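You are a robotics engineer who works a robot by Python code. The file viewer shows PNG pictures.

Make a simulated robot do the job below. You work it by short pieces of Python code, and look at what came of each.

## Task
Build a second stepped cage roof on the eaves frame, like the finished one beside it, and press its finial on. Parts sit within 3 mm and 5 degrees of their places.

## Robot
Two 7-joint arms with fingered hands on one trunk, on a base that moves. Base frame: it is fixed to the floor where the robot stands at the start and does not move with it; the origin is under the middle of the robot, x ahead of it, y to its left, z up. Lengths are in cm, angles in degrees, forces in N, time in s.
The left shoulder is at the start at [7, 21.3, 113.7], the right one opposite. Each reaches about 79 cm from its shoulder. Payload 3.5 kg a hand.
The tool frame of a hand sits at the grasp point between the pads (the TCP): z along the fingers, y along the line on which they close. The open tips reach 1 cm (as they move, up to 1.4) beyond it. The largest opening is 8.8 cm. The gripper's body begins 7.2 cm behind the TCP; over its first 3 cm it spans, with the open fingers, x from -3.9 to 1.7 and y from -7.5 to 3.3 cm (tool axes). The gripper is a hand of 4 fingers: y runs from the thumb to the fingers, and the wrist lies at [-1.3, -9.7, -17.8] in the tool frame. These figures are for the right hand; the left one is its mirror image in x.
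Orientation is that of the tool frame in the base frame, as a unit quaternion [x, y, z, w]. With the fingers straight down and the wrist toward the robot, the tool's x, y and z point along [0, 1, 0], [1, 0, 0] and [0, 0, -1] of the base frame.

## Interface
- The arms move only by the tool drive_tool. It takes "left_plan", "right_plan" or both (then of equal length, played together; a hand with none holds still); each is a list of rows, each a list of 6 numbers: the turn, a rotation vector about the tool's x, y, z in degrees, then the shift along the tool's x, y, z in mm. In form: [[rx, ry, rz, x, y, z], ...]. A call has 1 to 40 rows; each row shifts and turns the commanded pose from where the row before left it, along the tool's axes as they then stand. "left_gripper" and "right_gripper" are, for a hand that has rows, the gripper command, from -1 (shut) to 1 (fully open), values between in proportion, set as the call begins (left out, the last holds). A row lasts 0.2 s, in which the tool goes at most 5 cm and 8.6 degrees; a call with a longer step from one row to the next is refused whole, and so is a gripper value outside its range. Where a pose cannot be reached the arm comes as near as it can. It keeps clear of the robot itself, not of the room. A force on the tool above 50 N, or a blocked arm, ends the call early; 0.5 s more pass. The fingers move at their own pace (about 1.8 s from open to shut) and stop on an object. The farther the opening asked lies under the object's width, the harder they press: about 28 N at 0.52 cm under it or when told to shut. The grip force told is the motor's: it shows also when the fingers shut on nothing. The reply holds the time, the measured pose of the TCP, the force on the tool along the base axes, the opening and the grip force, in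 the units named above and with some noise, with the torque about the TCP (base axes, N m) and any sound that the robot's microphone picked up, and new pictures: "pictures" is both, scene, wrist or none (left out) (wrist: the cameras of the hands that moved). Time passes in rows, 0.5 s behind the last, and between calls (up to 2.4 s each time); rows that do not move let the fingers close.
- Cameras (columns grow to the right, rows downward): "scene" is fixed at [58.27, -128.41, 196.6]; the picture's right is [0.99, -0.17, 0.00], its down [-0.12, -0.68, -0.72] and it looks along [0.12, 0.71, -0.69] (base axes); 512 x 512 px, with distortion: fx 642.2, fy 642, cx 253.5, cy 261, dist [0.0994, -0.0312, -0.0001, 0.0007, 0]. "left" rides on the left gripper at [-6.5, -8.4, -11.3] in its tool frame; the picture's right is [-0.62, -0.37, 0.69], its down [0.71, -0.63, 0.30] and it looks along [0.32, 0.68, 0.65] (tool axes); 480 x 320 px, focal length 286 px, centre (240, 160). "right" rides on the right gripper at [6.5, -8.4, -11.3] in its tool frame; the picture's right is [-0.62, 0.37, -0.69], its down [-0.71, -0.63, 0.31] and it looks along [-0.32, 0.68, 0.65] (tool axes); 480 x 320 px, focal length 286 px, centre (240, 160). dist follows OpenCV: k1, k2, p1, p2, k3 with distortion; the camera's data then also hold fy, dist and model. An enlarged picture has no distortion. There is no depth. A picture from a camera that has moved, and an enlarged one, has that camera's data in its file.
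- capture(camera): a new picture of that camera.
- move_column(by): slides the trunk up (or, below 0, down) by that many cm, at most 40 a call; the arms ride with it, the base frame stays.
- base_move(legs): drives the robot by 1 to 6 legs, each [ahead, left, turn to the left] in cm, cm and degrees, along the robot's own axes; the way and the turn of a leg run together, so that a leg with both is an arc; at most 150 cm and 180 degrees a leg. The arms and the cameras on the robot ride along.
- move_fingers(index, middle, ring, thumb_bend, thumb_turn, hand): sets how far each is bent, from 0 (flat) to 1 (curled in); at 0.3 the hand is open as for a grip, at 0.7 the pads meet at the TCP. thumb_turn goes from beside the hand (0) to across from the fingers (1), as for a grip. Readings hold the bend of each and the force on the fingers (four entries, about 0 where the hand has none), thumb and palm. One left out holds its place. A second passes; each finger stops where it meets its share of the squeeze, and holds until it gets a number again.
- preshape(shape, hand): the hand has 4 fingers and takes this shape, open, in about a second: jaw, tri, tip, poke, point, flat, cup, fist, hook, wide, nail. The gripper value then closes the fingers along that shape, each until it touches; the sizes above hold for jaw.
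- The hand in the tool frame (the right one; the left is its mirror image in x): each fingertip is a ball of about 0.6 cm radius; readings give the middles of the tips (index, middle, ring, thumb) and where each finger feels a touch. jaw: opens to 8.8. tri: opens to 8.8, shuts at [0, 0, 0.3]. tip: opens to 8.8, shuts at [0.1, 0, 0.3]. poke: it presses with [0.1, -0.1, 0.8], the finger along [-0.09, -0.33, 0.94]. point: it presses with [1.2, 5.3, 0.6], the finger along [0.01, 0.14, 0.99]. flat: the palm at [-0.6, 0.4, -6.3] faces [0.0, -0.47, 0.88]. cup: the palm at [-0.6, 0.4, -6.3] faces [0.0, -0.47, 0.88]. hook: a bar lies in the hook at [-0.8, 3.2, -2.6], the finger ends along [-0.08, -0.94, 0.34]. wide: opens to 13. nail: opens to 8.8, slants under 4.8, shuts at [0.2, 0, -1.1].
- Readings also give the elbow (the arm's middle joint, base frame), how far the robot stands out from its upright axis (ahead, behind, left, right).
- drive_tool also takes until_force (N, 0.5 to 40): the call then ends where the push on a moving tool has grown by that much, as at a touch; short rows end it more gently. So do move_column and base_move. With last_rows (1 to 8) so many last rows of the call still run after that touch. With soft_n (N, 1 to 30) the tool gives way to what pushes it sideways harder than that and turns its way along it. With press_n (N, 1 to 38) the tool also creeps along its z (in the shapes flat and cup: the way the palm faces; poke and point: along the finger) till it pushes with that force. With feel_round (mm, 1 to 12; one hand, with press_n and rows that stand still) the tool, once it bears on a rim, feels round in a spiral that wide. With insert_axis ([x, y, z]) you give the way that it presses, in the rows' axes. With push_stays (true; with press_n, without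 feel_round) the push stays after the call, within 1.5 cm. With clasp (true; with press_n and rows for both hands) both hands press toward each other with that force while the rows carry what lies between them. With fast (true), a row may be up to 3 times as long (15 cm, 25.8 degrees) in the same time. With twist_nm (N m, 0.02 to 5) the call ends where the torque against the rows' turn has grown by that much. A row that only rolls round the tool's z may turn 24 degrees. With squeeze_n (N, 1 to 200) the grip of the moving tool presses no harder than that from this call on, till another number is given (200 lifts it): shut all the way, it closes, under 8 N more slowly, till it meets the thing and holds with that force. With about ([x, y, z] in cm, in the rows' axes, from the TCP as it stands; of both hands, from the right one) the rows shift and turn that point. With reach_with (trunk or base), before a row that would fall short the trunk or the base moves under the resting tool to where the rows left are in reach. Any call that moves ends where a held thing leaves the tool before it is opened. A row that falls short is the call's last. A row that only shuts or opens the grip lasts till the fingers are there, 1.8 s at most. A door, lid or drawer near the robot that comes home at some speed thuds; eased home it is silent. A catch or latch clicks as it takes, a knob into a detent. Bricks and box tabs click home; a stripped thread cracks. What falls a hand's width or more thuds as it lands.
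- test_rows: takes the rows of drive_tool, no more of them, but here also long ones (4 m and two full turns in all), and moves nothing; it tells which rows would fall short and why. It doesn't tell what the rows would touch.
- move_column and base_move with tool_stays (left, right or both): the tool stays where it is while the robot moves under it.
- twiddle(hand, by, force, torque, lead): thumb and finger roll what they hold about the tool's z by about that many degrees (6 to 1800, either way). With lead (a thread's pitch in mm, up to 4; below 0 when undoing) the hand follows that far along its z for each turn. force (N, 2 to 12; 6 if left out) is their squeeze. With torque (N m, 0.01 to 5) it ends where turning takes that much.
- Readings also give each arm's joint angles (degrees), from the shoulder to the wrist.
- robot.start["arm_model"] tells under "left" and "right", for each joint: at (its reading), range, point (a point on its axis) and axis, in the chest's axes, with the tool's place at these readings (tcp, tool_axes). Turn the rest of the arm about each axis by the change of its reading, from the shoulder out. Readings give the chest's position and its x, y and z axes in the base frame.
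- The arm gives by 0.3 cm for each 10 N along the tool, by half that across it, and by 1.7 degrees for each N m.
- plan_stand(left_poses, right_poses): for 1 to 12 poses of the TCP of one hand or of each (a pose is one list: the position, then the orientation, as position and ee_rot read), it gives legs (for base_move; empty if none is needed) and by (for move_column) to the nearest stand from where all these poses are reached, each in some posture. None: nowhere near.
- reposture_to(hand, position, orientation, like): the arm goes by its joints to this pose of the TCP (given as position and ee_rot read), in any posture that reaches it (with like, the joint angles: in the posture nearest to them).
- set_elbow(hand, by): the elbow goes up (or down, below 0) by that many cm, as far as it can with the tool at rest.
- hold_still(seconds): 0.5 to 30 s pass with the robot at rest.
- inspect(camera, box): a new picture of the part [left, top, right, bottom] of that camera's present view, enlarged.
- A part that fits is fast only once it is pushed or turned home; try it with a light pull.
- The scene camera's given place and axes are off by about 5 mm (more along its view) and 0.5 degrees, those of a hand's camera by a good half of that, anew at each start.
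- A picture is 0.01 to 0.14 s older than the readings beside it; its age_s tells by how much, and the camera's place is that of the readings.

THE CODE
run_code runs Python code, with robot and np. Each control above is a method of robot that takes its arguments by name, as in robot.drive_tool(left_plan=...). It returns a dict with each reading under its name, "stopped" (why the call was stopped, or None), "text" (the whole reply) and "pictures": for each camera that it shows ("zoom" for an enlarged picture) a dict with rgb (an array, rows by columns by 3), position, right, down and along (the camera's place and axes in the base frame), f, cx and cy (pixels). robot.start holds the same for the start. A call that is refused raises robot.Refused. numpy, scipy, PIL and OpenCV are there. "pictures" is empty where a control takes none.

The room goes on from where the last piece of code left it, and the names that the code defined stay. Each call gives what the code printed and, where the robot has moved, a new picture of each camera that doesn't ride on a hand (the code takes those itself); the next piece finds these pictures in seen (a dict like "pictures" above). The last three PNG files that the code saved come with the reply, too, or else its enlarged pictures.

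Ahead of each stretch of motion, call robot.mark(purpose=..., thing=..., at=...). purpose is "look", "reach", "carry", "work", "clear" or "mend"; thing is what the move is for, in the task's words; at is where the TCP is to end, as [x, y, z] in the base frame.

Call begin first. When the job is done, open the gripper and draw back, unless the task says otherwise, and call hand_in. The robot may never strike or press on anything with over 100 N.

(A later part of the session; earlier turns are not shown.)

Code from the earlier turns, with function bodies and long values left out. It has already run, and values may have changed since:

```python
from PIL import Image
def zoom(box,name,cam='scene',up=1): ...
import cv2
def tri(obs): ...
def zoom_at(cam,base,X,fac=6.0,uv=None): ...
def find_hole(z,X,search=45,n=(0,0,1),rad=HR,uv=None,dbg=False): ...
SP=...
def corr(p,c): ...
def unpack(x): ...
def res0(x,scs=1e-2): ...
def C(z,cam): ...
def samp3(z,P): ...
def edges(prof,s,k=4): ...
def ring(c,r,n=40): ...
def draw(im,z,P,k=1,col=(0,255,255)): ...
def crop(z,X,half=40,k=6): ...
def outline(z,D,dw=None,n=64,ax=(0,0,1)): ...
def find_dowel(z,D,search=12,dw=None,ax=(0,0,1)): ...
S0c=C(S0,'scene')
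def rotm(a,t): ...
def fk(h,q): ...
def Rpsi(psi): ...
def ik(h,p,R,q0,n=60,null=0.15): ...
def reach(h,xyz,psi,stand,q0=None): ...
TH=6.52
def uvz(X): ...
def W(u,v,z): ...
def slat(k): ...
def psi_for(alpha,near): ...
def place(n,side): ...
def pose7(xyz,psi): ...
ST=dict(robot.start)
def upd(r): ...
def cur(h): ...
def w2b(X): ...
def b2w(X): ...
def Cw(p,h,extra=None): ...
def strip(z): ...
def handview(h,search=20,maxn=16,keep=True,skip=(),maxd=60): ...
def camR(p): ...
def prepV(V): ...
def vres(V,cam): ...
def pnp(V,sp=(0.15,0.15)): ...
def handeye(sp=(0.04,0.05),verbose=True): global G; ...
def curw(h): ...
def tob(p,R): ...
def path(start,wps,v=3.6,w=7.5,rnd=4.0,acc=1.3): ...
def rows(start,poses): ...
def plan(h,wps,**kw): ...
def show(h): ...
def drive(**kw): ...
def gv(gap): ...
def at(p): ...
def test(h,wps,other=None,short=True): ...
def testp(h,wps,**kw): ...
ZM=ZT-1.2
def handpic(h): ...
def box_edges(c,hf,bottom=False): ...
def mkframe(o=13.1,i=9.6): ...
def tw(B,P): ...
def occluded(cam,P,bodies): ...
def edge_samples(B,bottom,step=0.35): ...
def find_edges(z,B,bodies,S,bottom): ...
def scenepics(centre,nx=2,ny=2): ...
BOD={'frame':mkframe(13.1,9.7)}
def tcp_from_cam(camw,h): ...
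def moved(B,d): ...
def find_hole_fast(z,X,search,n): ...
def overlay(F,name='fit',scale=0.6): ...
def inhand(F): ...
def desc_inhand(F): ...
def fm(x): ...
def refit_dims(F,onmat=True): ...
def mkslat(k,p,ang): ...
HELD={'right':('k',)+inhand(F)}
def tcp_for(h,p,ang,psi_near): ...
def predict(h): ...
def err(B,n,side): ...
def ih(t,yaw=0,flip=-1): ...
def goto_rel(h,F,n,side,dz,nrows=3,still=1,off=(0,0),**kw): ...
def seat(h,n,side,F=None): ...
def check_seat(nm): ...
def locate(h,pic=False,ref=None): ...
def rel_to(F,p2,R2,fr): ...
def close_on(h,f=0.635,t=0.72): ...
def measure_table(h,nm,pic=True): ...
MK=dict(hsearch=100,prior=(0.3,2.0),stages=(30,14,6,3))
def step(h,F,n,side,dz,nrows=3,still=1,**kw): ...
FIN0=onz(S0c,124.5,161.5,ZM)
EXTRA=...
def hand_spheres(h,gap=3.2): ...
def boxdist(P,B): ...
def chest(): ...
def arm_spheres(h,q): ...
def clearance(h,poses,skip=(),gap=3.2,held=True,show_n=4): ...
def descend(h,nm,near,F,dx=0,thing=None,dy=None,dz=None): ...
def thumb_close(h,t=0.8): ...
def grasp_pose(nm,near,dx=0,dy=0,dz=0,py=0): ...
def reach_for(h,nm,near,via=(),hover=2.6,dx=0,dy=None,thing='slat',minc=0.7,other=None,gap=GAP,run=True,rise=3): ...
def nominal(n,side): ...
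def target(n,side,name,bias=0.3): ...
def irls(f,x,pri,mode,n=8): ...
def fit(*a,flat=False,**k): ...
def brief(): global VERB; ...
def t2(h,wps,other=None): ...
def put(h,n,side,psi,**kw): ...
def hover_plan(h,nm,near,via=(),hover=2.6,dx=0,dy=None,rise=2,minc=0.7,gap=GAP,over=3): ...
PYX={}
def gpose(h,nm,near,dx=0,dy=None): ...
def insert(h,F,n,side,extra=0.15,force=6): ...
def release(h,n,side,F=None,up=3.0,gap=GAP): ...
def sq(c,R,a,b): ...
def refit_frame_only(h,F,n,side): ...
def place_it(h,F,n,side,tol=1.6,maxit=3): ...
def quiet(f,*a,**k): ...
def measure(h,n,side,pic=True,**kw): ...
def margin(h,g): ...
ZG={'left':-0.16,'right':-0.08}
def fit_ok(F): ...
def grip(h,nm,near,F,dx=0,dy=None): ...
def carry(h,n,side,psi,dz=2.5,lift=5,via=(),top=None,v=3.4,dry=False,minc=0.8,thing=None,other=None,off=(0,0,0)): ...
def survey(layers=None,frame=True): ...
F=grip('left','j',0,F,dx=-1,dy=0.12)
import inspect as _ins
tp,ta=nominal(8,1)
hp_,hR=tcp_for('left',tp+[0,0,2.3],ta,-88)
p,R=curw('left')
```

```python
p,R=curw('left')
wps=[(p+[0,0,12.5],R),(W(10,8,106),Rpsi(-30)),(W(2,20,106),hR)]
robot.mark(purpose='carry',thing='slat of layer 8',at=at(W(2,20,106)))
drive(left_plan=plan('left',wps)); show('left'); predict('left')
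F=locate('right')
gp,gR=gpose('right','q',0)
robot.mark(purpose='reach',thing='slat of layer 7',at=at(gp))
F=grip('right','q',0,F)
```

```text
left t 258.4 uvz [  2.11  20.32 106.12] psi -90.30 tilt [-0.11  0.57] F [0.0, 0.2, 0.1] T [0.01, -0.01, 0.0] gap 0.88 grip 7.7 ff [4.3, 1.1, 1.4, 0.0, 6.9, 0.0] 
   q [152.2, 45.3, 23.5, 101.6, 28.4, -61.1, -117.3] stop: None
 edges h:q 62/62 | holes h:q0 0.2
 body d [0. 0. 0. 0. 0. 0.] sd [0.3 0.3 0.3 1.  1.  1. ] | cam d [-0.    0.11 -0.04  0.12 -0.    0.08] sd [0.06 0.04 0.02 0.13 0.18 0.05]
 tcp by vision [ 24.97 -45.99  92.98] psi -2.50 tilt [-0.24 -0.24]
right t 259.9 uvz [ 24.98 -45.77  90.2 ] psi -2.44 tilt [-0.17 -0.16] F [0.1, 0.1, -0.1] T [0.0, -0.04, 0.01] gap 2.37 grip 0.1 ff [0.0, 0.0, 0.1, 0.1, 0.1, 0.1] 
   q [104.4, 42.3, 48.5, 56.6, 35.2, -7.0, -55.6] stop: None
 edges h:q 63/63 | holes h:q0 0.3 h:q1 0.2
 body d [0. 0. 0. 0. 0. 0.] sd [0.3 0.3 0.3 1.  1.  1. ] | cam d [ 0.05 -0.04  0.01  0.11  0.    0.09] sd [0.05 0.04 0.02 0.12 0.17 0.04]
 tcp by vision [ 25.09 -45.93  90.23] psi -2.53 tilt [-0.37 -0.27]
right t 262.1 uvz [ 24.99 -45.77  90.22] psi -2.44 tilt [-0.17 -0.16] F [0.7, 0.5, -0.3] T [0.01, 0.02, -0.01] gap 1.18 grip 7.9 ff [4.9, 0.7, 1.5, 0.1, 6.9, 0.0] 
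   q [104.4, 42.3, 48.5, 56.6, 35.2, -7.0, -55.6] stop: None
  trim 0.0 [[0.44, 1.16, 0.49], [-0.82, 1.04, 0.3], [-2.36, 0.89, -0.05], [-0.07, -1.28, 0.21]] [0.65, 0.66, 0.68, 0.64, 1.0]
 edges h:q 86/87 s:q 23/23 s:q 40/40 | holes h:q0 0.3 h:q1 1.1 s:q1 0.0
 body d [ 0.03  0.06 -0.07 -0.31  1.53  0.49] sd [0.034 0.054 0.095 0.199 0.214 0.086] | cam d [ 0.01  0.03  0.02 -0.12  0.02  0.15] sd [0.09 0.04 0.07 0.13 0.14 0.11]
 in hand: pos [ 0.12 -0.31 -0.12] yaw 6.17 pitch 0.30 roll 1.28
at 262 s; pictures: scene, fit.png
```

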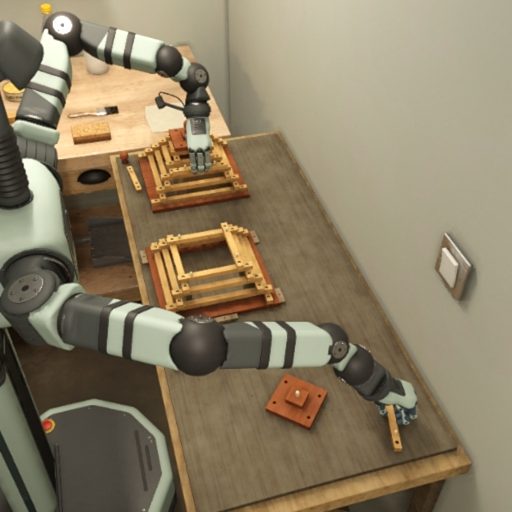

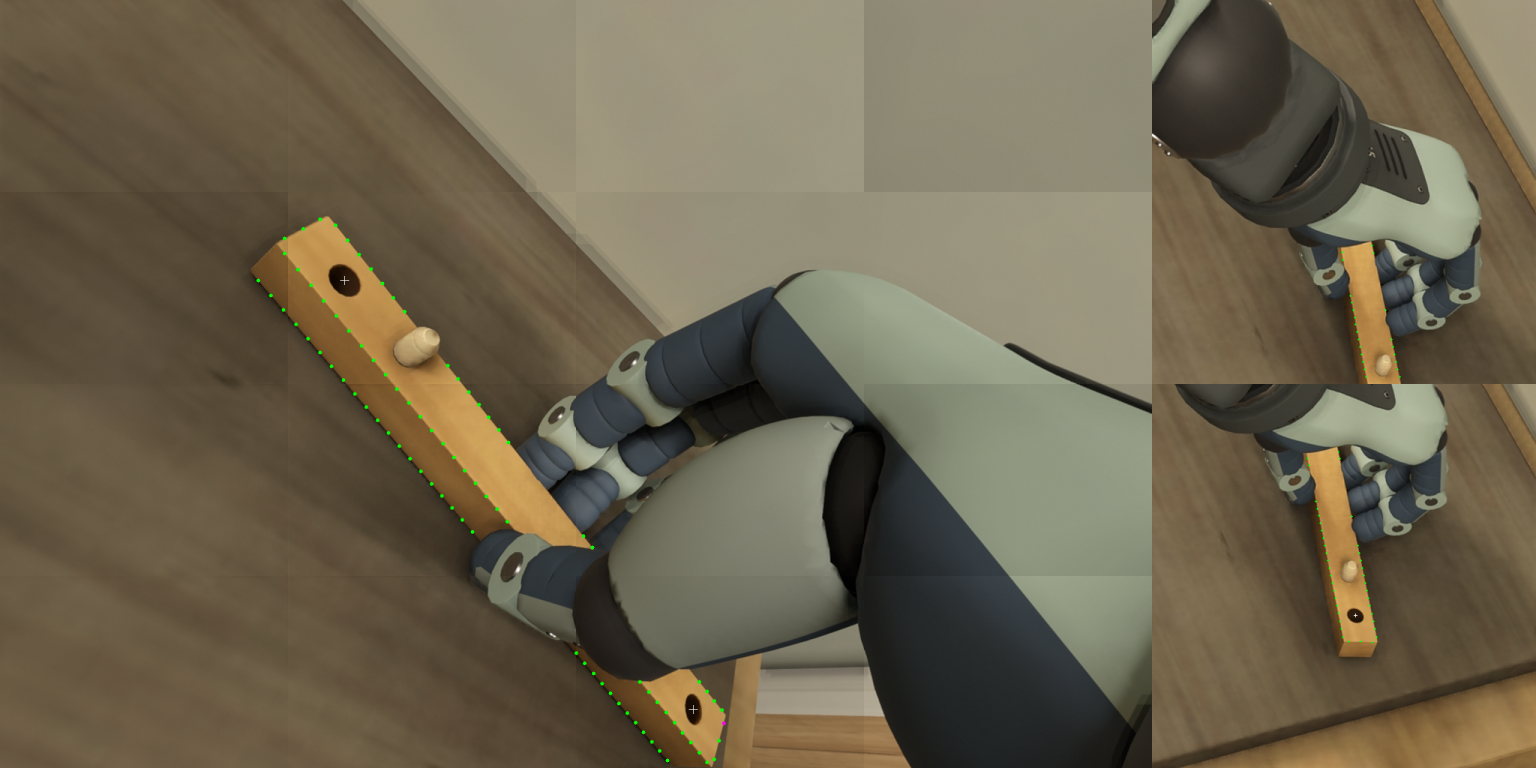

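```python
carry('right',7,-1,14,lift=6,dz=2.3,top=104,via=[(W(6,-20,105),Rpsi(35))],dry=True)
carry('right',7,-1,14,lift=6,dz=2.3,top=104,via=[(W(6,-20,105),Rpsi(15))],dry=True)
tp,ta=target(7,-1,'q'); g_=tcp_for('right',tp,ta,14); print(uvz(g_[0]),margin('right',g_))
```

```text
(23, 'every row is in reach')
 clear: d (1.2, 'load', 20); r (1.2, 'load', 20); l (2.7, 'load', 20); p (3.9, 'load', 20) of 21
not run []
(23, 'every row is in reach')
 clear: d (1.2, 'load', 20); r (1.2, 'load', 20); l (2.7, 'load', 20); p (3.9, 'load', 20) of 21
not run []
[-5.07520176 -0.15089381 98.66640913] (array([141.,  -8.,  70., 129.,  62.,   7.,  39.]), np.float64(0.0), np.float64(14.7))
at 262 s; pictures: scene
```

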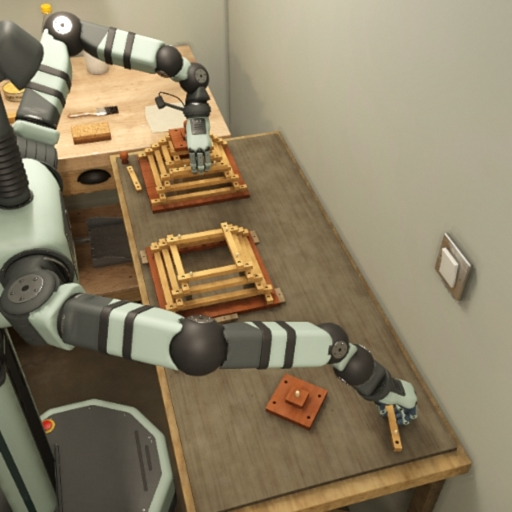

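```python
F,ok=put('right',7,-1,14,lift=6,dz=2.3,top=104,via=[(W(6,-20,105),Rpsi(15))])
```

```text
(23, 'every row is in reach')
 clear: d (1.2, 'load', 20); r (1.2, 'load', 20); l (2.7, 'load', 20); p (3.9, 'load', 20) of 21
right t 267.8 uvz [ -4.6   -0.14 100.93] psi 12.90 tilt [1.05 0.77] F [-0.7, -0.1, -0.7] T [-0.02, -0.02, -0.01] gap 0.96 grip 8.1 ff [4.3, 1.2, 0.9, 0.1, 6.4, 0.0] 
   q [139.2, -3.6, 74.6, 128.7, 67.4, 4.0, 36.1] stop: None
   [[0.5, 0.98, 0.48], [-0.89, 0.96, 0.12], [-2.27, 0.95, -0.04], [-0.01, -1.28, 0.28]] [0.66, 0.67, 0.67, 0.65, 1.0]
 edges h:frame 79/80 h:k 29/29 h:h 10/10 h:f 46/46 h:i 10/10 h:m 56/56 h:e 69/70 h:b 11/11 h:l 74/75 h:d 64/66 h:r 8/12 h:g 44/44 h:q 86/86 s:q 59/59 s:q 57/57 | holes h:b1 1.3 h:l1 2.4 h:d0 0.3 h:g1 0.5 h:q0 0.3 h:q1 0.4 s:q1 0.1 s:q1 0.1
 body d [-0.02 -0.02  0.11  0.64 -2.52  3.08] sd [0.004 0.003 0.007 0.065 0.171 0.04 ] | cam d [-0.03 -0.09 -0.1  -0.01  0.12  0.05] sd [0.01 0.   0.   0.01 0.02 0.01]
 in hand: pos [ 0.12 -0.36 -0.13] yaw 3.02 pitch 0.12 roll -1.34
 hole errors mm (u,v,z): -end [ 8.55  0.32 23.13] +end [ 1.75  0.11 24.48] roll 2.47
 move [ 2.48 -0.48  3.1   0.07 -4.83 11.41]
right t 268.9 uvz [-5.36 -0.15 99.98] psi 9.65 tilt [-1.02 -0.49] F [0.7, 0.1, -0.4] T [-0.03, 0.01, 0.01] gap 0.96 grip 7.4 ff [4.5, 0.9, 0.8, 0.0, 6.4, 0.0] 
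   q [138.3, -6.0, 74.2, 127.1, 68.0, 1.3, 38.9] stop: None
   [[0.5, 0.98, 0.48], [-0.89, 0.96, 0.12], [-2.28, 0.92, 0.04], [0.17, -1.17, 0.31]] [0.65, 0.67, 0.68, 0.65, 1.0]
 edges h:frame 83/86 h:k 43/43 h:h 10/10 h:f 47/47 h:i 11/11 h:m 67/67 h:e 75/75 h:b 12/12 h:l 78/78 h:d 68/68 h:r 5/10 h:g 50/50 h:q 90/90 s:q 61/61 s:q 61/61 | holes h:e0 1.2 h:b1 1.1 h:l1 2.5 h:d0 0.5 h:g1 0.4 h:q0 0.3 h:q1 0.4 s:q1 0.2 s:q1 0.3
 body d [ 0.21  0.07 -0.09 -0.68  0.09 -1.76] sd [0.003 0.003 0.006 0.054 0.17  0.034] | cam d [ 0.05 -0.04 -0.12 -0.01  0.26  0.04] sd [0.01 0.   0.   0.01 0.01 0.01]
 in hand: pos [ 0.16 -0.35 -0.14] yaw 4.79 pitch 0.88 roll -1.21
 hole errors mm (u,v,z): -end [-3.07  0.56 13.79] +end [ 1.03  0.48 11.25] roll 0.13
 worst 3.12 mm, grip drift 1.94 deg
 move [ 0.05  1.13 -1.88 -0.68  1.04  0.03]
right t 269.8 uvz [-5.22 -0.21 99.81] psi 11.45 tilt [-1.14  0.78] F [0.4, 0.5, 0.4] T [0.03, 0.0, 0.03] gap 0.96 grip 8.2 ff [4.5, 1.2, 1.1, 0.0, 6.5, 0.0] 
   q [137.7, -4.2, 73.9, 128.3, 66.8, 3.4, 37.3] stop: None
   [[0.5, 0.98, 0.48], [-0.89, 0.96, 0.12], [-2.28, 0.92, 0.04], [0.0, -1.2, 0.27]] [0.65, 0.67, 0.68, 0.65, 1.0]
 edges h:frame 82/86 h:k 41/41 h:h 10/10 h:f 48/48 h:i 10/10 h:m 66/66 h:e 73/75 h:b 11/11 h:l 75/76 h:d 67/67 h:r 6/9 h:g 48/48 h:q 88/88 s:q 57/57 s:q 58/58 | holes h:e0 1.2 h:b1 1.2 h:l1 2.5 h:d0 0.6 h:g1 0.4 h:q0 0.3 h:q1 0.5 s:q1 0.1 s:q1 0.2
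 body d [0.19 0.06 0.07 0.1  0.17 0.3 ] sd [0.004 0.003 0.007 0.062 0.171 0.039] | cam d [ 0.03 -0.25  0.03 -0.12  0.18 -0.04] sd [0.01 0.   0.   0.01 0.02 0.01]
 in hand: pos [ 0.15 -0.36 -0.15] yaw 4.53 pitch 0.84 roll -1.21
 hole errors mm (u,v,z): -end [ 0.46  0.29 12.34] +end [-0.01  0.28 12.66] roll 0.10
 worst 0.54 mm, grip drift 0.26 deg
right t 271.8 uvz [-5.04 -0.32 98.53] psi 11.45 tilt [-1.14  0.78] F [1.3, -0.5, 1.3] T [0.0, 0.01, -0.01] gap 0.97 grip 8.0 ff [4.6, 1.1, 1.1, 0.1, 6.9, 0.1] 
   q [136.3, -5.5, 72.3, 128.4, 66.4, 5.6, 38.4] stop: None
 edges h:frame 80/82 h:k 42/42 h:h 10/10 h:f 47/47 h:i 10/10 h:m 64/66 h:e 76/76 h:b 9/11 h:l 72/75 h:d 51/61 h:r 0/6 h:g 45/48 h:n 23/24 h:q 87/88 s:q 57/57 s:q 58/58 | holes h:e0 0.1 h:b1 1.8 h:d0 2.6 h:g1 1.4 h:n0 0.2 h:q0 0.9 h:q1 0.3 s:q1 0.3 s:q1 0.1 h:l1 4.5
 body d [ 0.01  0.12  0.09  0.12 -0.78 -0.06] sd [0.004 0.003 0.007 0.06  0.179 0.037] | cam d [-0.05 -0.24 -0.06  0.05  0.11  0.  ] sd [0.   0.   0.   0.01 0.01 0.01]
 in hand: pos [ 0.14 -0.37 -0.16] yaw 4.54 pitch 0.78 roll -2.06
 hole errors mm (u,v,z): -end [ 0.58 -0.02 -0.15] +end [ 0.33 -0.02  0.07] roll 1.04
 SEATED
at 272 s; pictures: scene, fit.png
```

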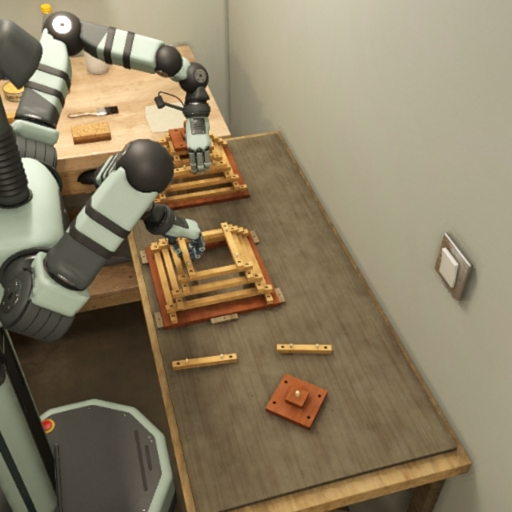

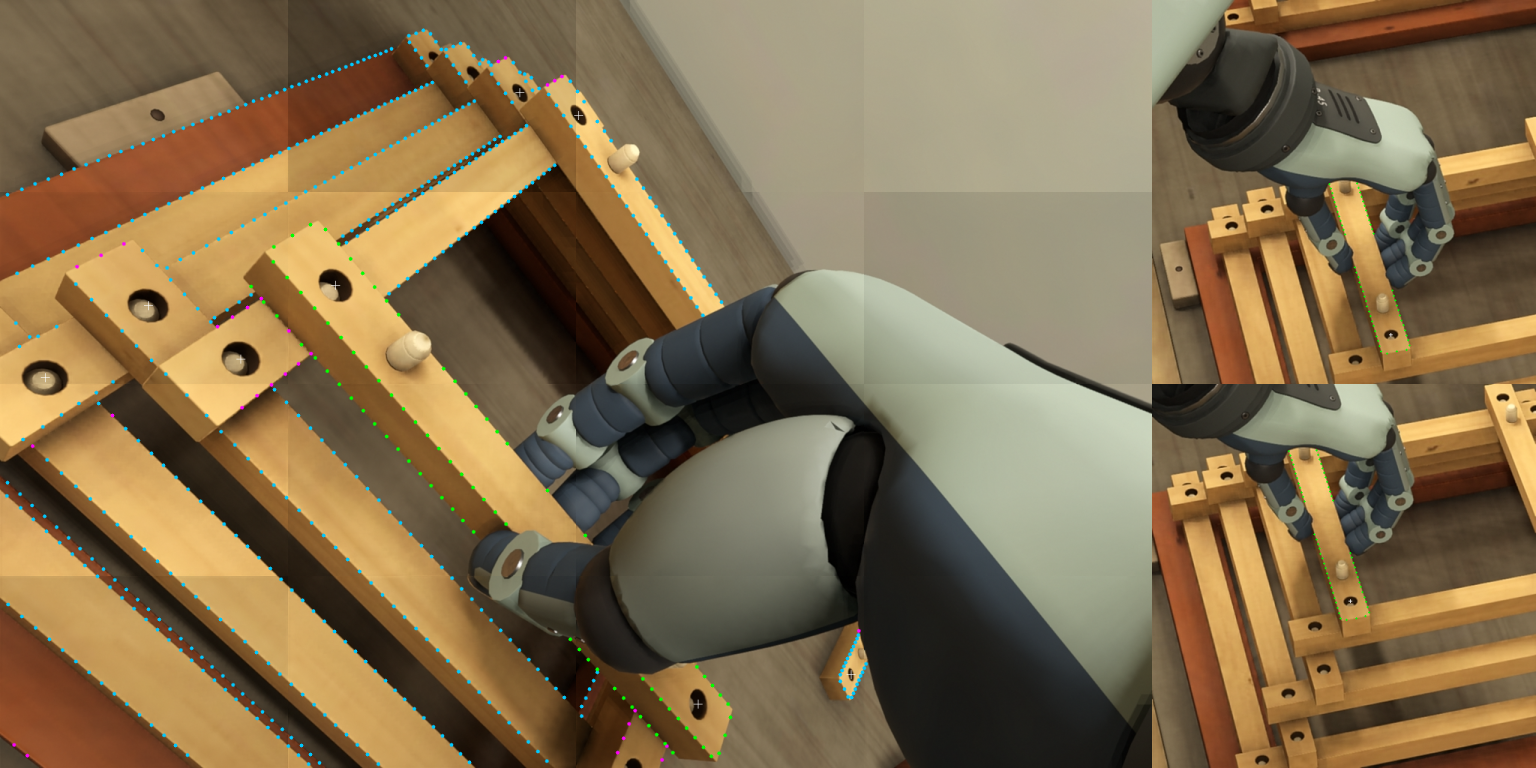

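```python
release('right',7,-1,F)
quiet(survey,[5,6,7],frame=False)
for k in 'lbrdgq': B=BOD[k]; print(k,B['placed'],(10*(uvz(tw(B,B['holes']))-uvz(tw(mkslat(k,*nominal(*B['placed'])),B['holes'])))[:, :2]).round(1).tolist() if np.dot(B['R'][:,0],mkslat(k,*nominal(*B['placed']))['R'][:,0])>0 else (10*(uvz(tw(B,B['holes'][::-1]))-uvz(tw(mkslat(k,*nominal(*B['placed'])),B['holes'])))[:, :2]).round(1).tolist())
print(PYX, np.degrees(np.arctan2(BOD['o']['R'][1,0],BOD['o']['R'][0,0])))
pl=hover_plan('right','o',90,via=[(W(0,-16,104),Rpsi(55))],rise=2)
print(None if pl is None else len(pl))
```

```text
right t 274.4 uvz [ -4.99  -0.26 101.35] psi 11.45 tilt [-1.14  0.78] F [0.4, 0.1, -0.5] T [0.01, 0.01, 0.01] gap 2.53 grip 0.1 ff [0.0, 0.0, 0.0, 0.0, 0.0, 0.1] 
   q [139.2, -2.1, 75.8, 127.7, 67.7, 0.5, 35.2] stop: None
l (5, -1) [[0.1, -1.1], [-0.5, -1.1]]
b (5, 1) [[0.1, -0.8], [-0.5, -0.8]]
r (6, -1) [[0.3, -1.3], [0.3, -1.0]]
d (6, 1) [[-0.4, -0.6], [-0.4, -1.0]]
g (7, 1) [[0.2, -1.0], [-0.2, -1.0]]
q (7, -1) [[0.5, -1.0], [-0.2, -1.0]]
{'e': 0, 'b': -5, 'r': -2, 'd': -8, 'j': -6} 0.08409672578417944
right o (17, 'every row is in reach')
 clear: o (1.8, 'thumb', 15); q (2.5, 'thumb', 0); r (4.1, 'thumb', 3); l (4.8, 'thumb', 0) of 16
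 clear: cleats (5.2, 'pip', 6); frame (6.3, 'pip', 6); k (6.8, 'pip', 6); m (7.9, 'pip', 6); c (8.3, 'pip', 6) of 7
17
at 274 s; pictures: scene, 2461_zoom.png, 2462_zoom.png, 2463_zoom.png
```

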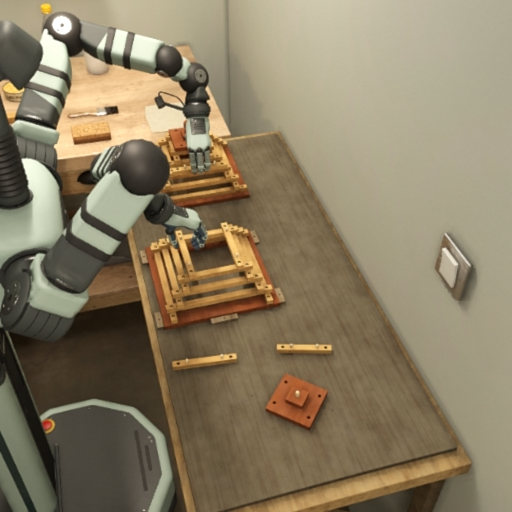

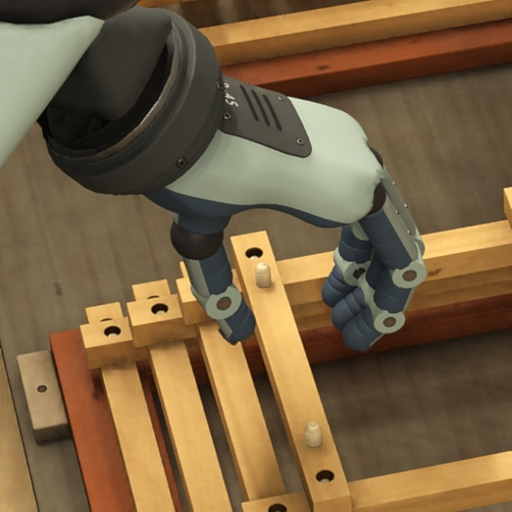

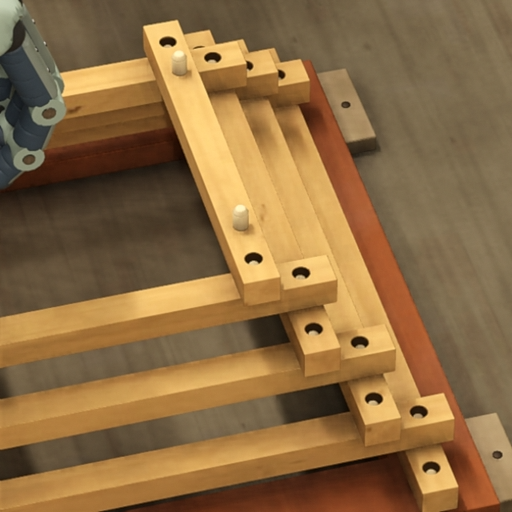

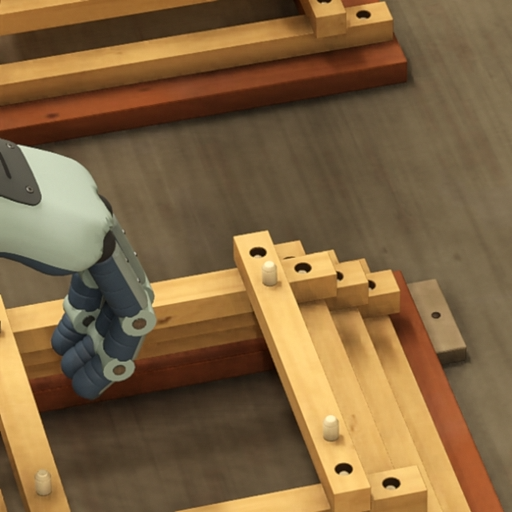

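```python
gp,gR=gpose('right','o',90)
robot.mark(purpose='reach',thing='slat of layer 8',at=at(gp))
drive(right_plan=pl); show('right')
F=measure('left',8,1,**MK) if False else None
r=carry('left',8,1,-88,lift=0.01,dz=2.3,top=104.5,dry=True)
```

```text
right t 278.9 uvz [ -6.95 -23.58  93.2 ] psi 96.34 tilt [-0.58  0.08] F [-0.4, 0.3, -0.4] T [0.01, 0.04, 0.0] gap 2.53 grip 0.1 ff [0.0, 0.1, 0.0, 0.1, 0.0, 0.0] 
   q [124.8, 71.1, 51.7, 130.0, 46.2, -24.0, -115.0] stop: None
(9, 'every row is in reach')
 clear: q (1.2, 'load', 6); g (1.2, 'load', 6); d (2.7, 'load', 6); q (3.3, 'tip', 6) of 7
not run []
at 279 s; pictures: scene
```

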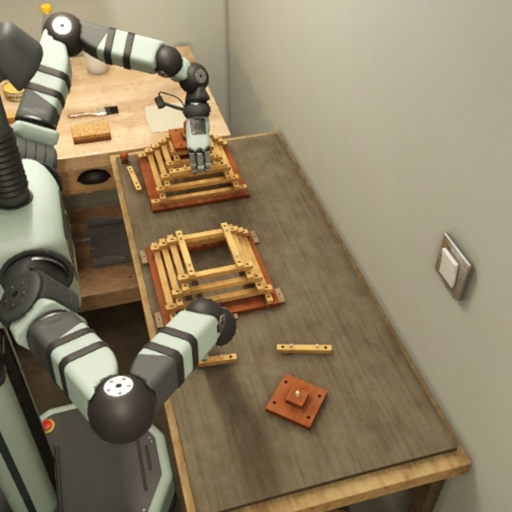

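```python
F,ok=put('left',8,1,-88,lift=0.01,dz=2.3,top=104.5)
```

```text
(9, 'every row is in reach')
 clear: q (1.2, 'load', 6); g (1.2, 'load', 6); d (2.7, 'load', 6); q (3.3, 'tip', 6) of 7
left t 281.0 uvz [ -1.06   4.08 102.09] psi -90.30 tilt [-0.23  0.46] F [-0.6, -1.1, -0.3] T [0.01, -0.03, 0.02] gap 0.92 grip 7.7 ff [4.4, 1.1, 0.9, 0.0, 6.5, 0.1] 
   q [138.7, 36.6, 43.2, 116.2, 19.2, -37.4, -92.7] stop: None
   [[-0.52, 1.15, 0.37], [0.92, 1.01, 0.27], [2.36, 0.82, 0.07], [-0.11, -1.21, 0.19]] [0.65, 0.66, 0.68, 0.65, 1.0]
 edges h:frame 66/71 h:k 48/48 h:c 11/11 h:f 43/43 h:m 82/82 h:p 12/12 h:e 60/66 h:l 67/72 h:d 58/65 h:r 41/41 h:g 0/12 h:q 74/74 h:o 71/75 h:j 76/77 s:j 40/41 s:j 42/43 | holes h:p0 0.3 h:e0 1.3 h:l1 2.9 h:d0 2.1 h:r0 0.1 h:q0 0.1 h:q1 1.1 h:o0 0.3 h:o1 0.2 h:j0 1.4 h:j1 0.9 s:j0 0.2 s:j1 0.2 s:j0 0.3 s:j1 0.1
 body d [-0.19 -0.05  0.08  0.79 -0.69 -0.64] sd [0.003 0.003 0.003 0.18  0.033 0.024] | cam d [ 0.05 -0.2  -0.08  0.06 -0.01 -0.04] sd [0.01 0.   0.   0.01 0.01 0.01]
 in hand: pos [ 0.99 -0.31 -0.24] yaw -6.09 pitch -0.94 roll 0.41
 hole errors mm (u,v,z): -end [-2.28 -0.65 23.89] +end [-2.3  -1.93 25.37] roll -0.76
 move [-0.85 -0.7  -0.67  2.37 -1.53 11.95]
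left t 281.8 uvz [ -0.87   4.39 100.91] psi -89.84 tilt [-0.57 -0.8 ] F [-0.1, 0.5, -0.1] T [-0.02, 0.04, -0.03] gap 0.92 grip 7.7 ff [4.3, 1.1, 1.0, 0.0, 6.5, 0.1] 
   q [136.8, 37.0, 42.3, 116.0, 18.1, -36.2, -93.7] stop: None
   [[-0.52, 1.15, 0.37], [0.92, 1.01, 0.27], [2.36, 0.82, 0.07], [-0.11, -1.21, 0.19]] [0.65, 0.66, 0.68, 0.65, 1.0]
 edges h:frame 67/70 h:k 47/48 h:c 10/10 h:f 44/44 h:m 81/81 h:p 12/12 h:e 60/65 h:l 69/73 h:d 49/64 h:r 40/40 h:g 0/10 h:q 72/75 h:o 74/76 h:j 77/78 s:j 39/39 s:j 42/42 | holes h:p0 0.4 h:e0 1.5 h:l1 3.0 h:d0 2.0 h:r0 0.1 h:q0 0.1 h:q1 1.3 h:o0 0.3 h:o1 0.3 h:j0 1.5 h:j1 0.6 s:j0 0.1 s:j1 0.3 s:j0 0.2 s:j1 0.1
 body d [-0.16 -0.16  0.07  0.32  0.02  0.04] sd [0.003 0.003 0.003 0.18  0.033 0.024] | cam d [ 0.1  -0.16 -0.09  0.14 -0.06 -0.06] sd [0.   0.   0.   0.01 0.01 0.01]
 in hand: pos [ 0.99 -0.31 -0.24] yaw -6.10 pitch -0.96 roll 0.48
 hole errors mm (u,v,z): -end [ 0.04  0.53 12.04] +end [ 0.04  0.16 12.61] roll 0.11
 worst 0.53 mm, grip drift 0.07 deg
left t 283.8 uvz [-0.89  4.26 99.7 ] psi -89.38 tilt [-1.03 -0.58] F [1.0, 0.1, 0.7] T [0.0, 0.0, 0.0] gap 0.92 grip 8.1 ff [4.4, 1.2, 1.0, 0.0, 6.5, 0.1] 
   q [135.2, 36.6, 41.7, 116.1, 17.6, -34.7, -94.0] stop: None
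 edges h:frame 69/71 h:k 47/49 h:c 10/10 h:f 44/44 h:m 77/77 h:p 12/12 h:e 58/66 h:l 58/72 h:d 9/65 h:r 39/39 h:g 0/5 h:q 67/76 h:o 76/76 h:j 72/77 s:j 38/40 s:j 43/44 | holes h:p0 0.5 h:e0 1.4 h:l1 3.6 h:d0 2.3 h:r0 0.2 h:q0 0.2 h:q1 2.3 h:o0 0.3 h:o1 0.2 h:j0 1.5 h:j1 0.6 s:j0 0.1 s:j1 0.2 s:j0 0.2 s:j1 0.1
 body d [-0.17 -0.03  0.06 -0.36 -0.25  0.12] sd [0.003 0.003 0.003 0.187 0.034 0.025] | cam d [ 0.11 -0.04 -0.16  0.12  0.02 -0.03] sd [0.   0.   0.   0.01 0.01 0.01]
 in hand: pos [ 0.99 -0.32 -0.26] yaw -6.16 pitch -1.21 roll -0.00
 hole errors mm (u,v,z): -end [-0.1  -0.29 -0.05] +end [-0.1   0.03  0.09] roll 0.46
 SEATED
at 284 s; pictures: scene, fit.png
```

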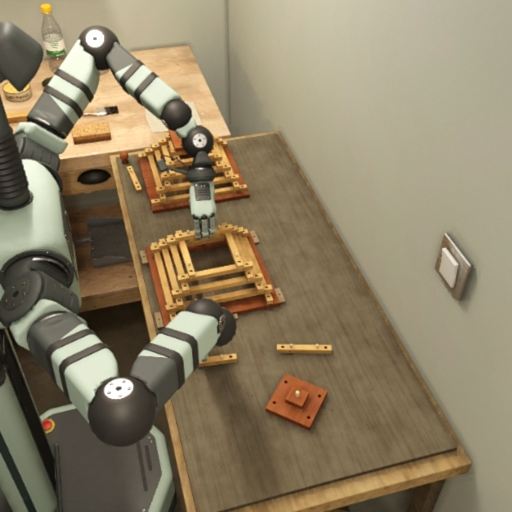

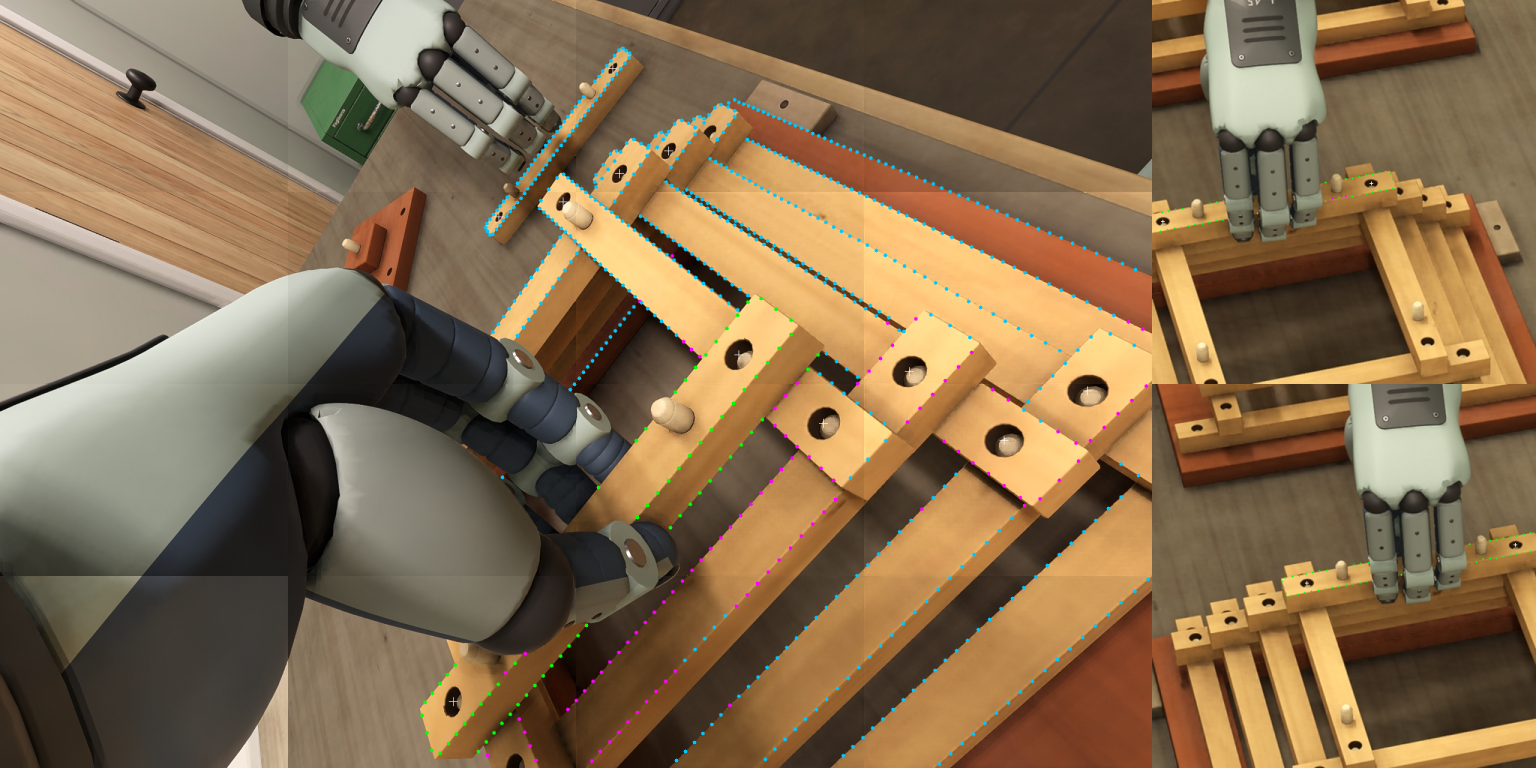

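```python
release('left',8,1,F)
B=BOD['a']; print('a',uvz(B['p']),np.degrees(np.arctan2(B['R'][1,0],B['R'][0,0]))-TH,SP['a'],uvz(tw(B,B['holes'])))
M=EXTRA['model']; print('model frame corners',uvz(tw(M,np.array([[-13.1,-13.1,0],[-13.1,13.1,0]]))))
z=zoom_at('scene',S0c,B['p']+[0,3,0],fac=6); z=Cw(z,'scene')
im=np.ascontiguousarray(z['rgb']).copy(); im=cv2.resize(im,None,fx=2,fy=2,interpolation=cv2.INTER_CUBIC)
draw(im,z,sq(B['p'],B['R'],SP['a']/2+1.187,0.693),k=2); draw(im,z,sq(M['p'],M['R'],13.1,13.1),k=2)
draw(im,z,ring(np.r_[FIN0[:2],ZM],1.0),k=2);draw(im,z,ring(np.r_[FIN0[:2],ZM+2.8],1.2),k=2)
Image.fromarray(im).save('a.png')
```

```text
left t 286.7 uvz [ -0.86   4.31 102.4 ] psi -89.38 tilt [-1.03 -0.58] F [0.2, 0.1, 0.1] T [-0.02, 0.02, 0.01] gap 2.36 grip 0.0 ff [0.1, 0.0, 0.0, 0.0, 0.1, 0.1] 
   q [139.0, 37.2, 42.8, 115.6, 18.6, -38.6, -91.7] stop: None
a [-11.44209105  42.04757519  90.38212408] -84.29892731543978 9.0 [[-11.88911376  46.52531689  90.38212408]
 [-10.99506835  37.56983349  90.38212408]]
model frame corners [[-8.97701676 26.64594606 90.38212408]
 [-8.96806032 52.84594453 90.38212408]]
at 287 s; pictures: scene, a.png
```

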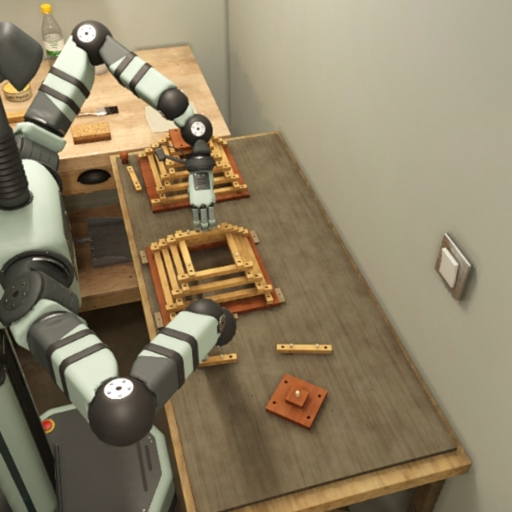

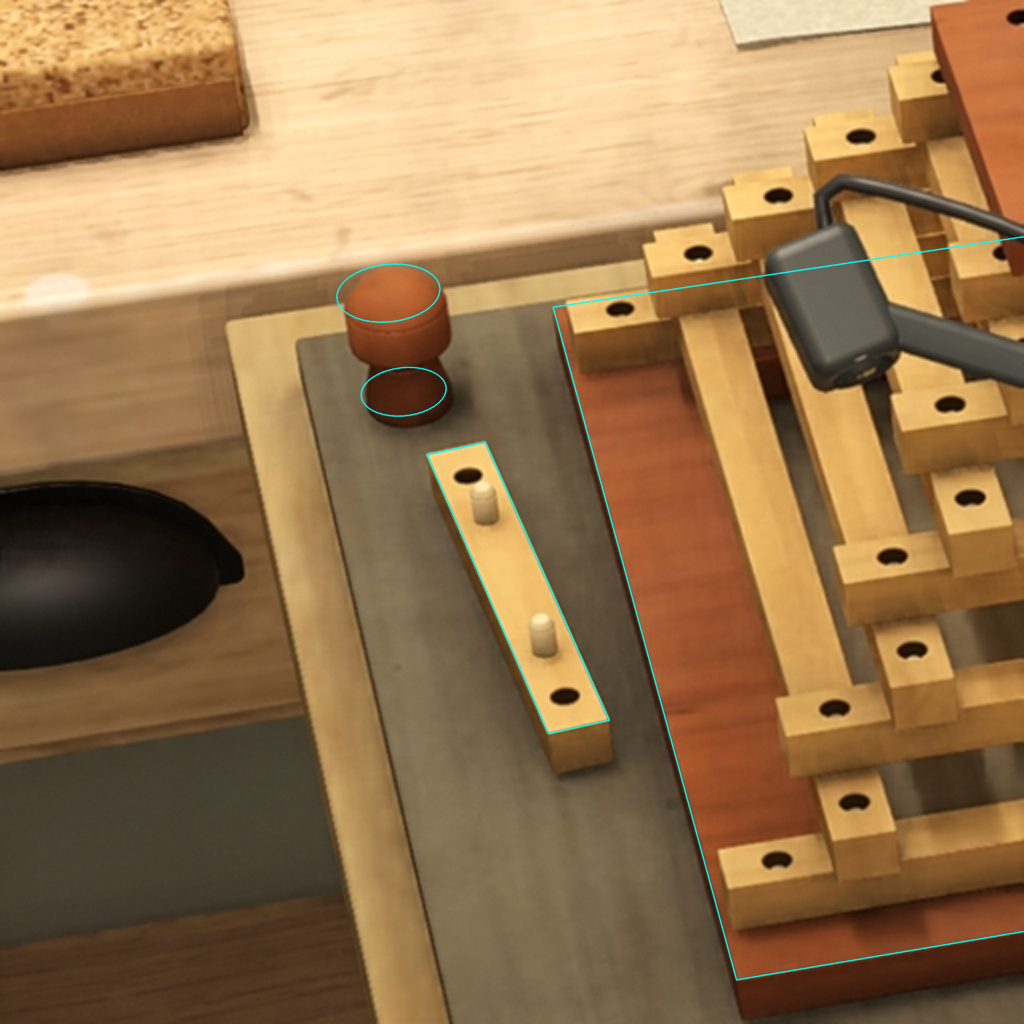

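```python
print(ST['left_fingertips'])
PYX['a']=-4
pl=hover_plan('left','a',0,via=[(W(-8,20,105),Rpsi(-40))],rise=2,dx=1.0,dy=-0.45,gap=2.4,hover=2.2)
if pl:
    gp,gR=gpose('left','a',0,1.0,-0.45); print(uvz(gp),margin('left',(gp,gR)))
    robot.mark(purpose='reach',thing='slat of layer 9',at=at(gp))
    drive(left_plan=pl); show('left')
    F=locate('right')
    gp,gR=gpose('right','o',90)
    robot.mark(purpose='reach',thing='slat of layer 8',at=at(gp))
    F=grip('right','o',90,F)
```

```text
[[-0.54, 1.88, 0.34], [0.88, 1.93, 0.24], [2.3, 1.95, 0.03], [0.03, -1.96, 0.25]]
left a (19, 'every row is in reach')
 clear: a (0.7, 'tip', 17); model (1.4, 'tip', 17); j (2.3, 'tip', 0); q (4.2, 'tip', 0) of 18
 clear: model (-0.0, 'dip', 6); finial (4.8, 'tip', 4); cleats (20.1, 'dip', 0); k (20.6, 'tip', 0); frame (20.8, 'tip', 0) of 7
[-11.9892036   42.99792663  90.22212408] (array([ 98., 124.,  82., 127.,  55.,   7., -88.]), np.float64(0.0), np.float64(16.7))
left t 291.2 uvz [-12.05  42.96  92.75] psi 8.02 tilt [-0.18  0.31] F [0.2, 0.3, 1.0] T [-0.03, 0.0, -0.05] gap 2.36 grip 0.0 ff [0.0, 0.0, 0.0, 0.1, 0.0, 0.0] 
   q [102.5, 123.6, 87.1, 128.4, 63.4, 4.5, -85.6] stop: None
 edges h:frame 114/129 h:k 111/111 h:c 37/37 h:m 81/81 h:p 32/32 h:e 47/47 h:b 14/15 h:l 55/55 h:d 45/45 h:r 48/48 h:g 45/45 h:q 54/56 h:j 69/71 h:o 59/59 | holes h:k0 0.4 h:c0 0.4 h:m0 0.2 h:p0 0.5 h:l0 0.3 h:d0 0.5 h:r0 0.2 h:q0 0.2 h:j1 0.4 h:e0 0.2 h:o0 0.5 h:o1 0.6
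 body d [0. 0. 0. 0. 0. 0.] sd [0.3 0.3 0.3 1.  1.  1. ] | cam d [ 0.16 -0.47  0.17  0.05  0.1  -0.02] sd [0.   0.01 0.   0.01 0.01 0.01]
 tcp by vision [ -7.08 -23.22  93.2 ] psi 96.27 tilt [-0.22 -0.2 ]
right t 293.2 uvz [ -6.57 -24.26  90.2 ] psi 96.70 tilt [-0.11 -0.12] F [-0.4, 0.0, 0.8] T [0.01, 0.0, -0.02] gap 2.53 grip 0.0 ff [0.2, 0.0, 0.0, 0.0, 0.0, 0.0] 
   q [118.3, 70.7, 51.7, 127.1, 44.4, -21.4, -120.3] stop: None
 edges h:frame 105/108 h:k 67/67 h:h 7/8 h:c 41/41 h:i 15/17 h:m 46/47 h:p 54/54 h:b 13/14 h:l 34/34 h:d 26/30 h:r 60/67 h:g 57/58 h:q 45/47 h:j 58/59 h:o 51/55 | holes h:k0 0.5 h:c0 0.8 h:m0 0.5 h:p0 0.6 h:o0 0.2
 body d [0. 0. 0. 0. 0. 0.] sd [0.3 0.3 0.3 1.  1.  1. ] | cam d [-0.   -0.49  0.1   0.17  0.06 -0.03] sd [0.   0.01 0.01 0.02 0.01 0.01]
 tcp by vision [ -6.71 -23.86  90.33] psi 96.82 tilt [-0.24 -0.26]
right t 295.2 uvz [ -6.6  -24.28  90.17] psi 96.70 tilt [-0.11 -0.12] F [-0.1, -0.2, -0.1] T [0.0, 0.01, 0.02] gap 1.09 grip 8.2 ff [5.1, 1.0, 1.4, 0.1, 7.6, 0.0] 
   q [118.3, 70.7, 51.7, 127.2, 44.4, -21.4, -120.4] stop: None
  trim 0.0 [[0.44, 1.08, 0.4], [-0.85, 1.15, 0.18], [-2.31, 0.88, 0.01], [0.04, -1.17, 0.17]] [0.65, 0.67, 0.68, 0.65, 1.0]
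 edges h:frame 111/111 h:k 67/67 h:h 6/7 h:c 39/39 h:i 19/20 h:m 47/49 h:p 54/54 h:b 13/14 h:l 34/34 h:d 27/30 h:r 59/68 h:g 60/62 h:q 43/47 h:j 58/59 h:o 76/76 s:o 8/8 s:o 18/18 | holes h:k0 0.3 h:c0 0.8 h:m0 0.3 h:p0 0.3 h:l0 0.7 h:o0 0.2 h:o1 0.5
 body d [-0.04 -0.03  0.04 -1.02 -0.74  0.11] sd [0.006 0.013 0.016 0.179 0.16  0.121] | cam d [-0.02 -0.48  0.08  0.18  0.06 -0.03] sd [0.01 0.01 0.01 0.02 0.01 0.01]
 in hand: pos [ 0.05 -0.29 -0.13] yaw 6.61 pitch 0.99 roll 0.87
at 295 s; pictures: scene, fit.png
```

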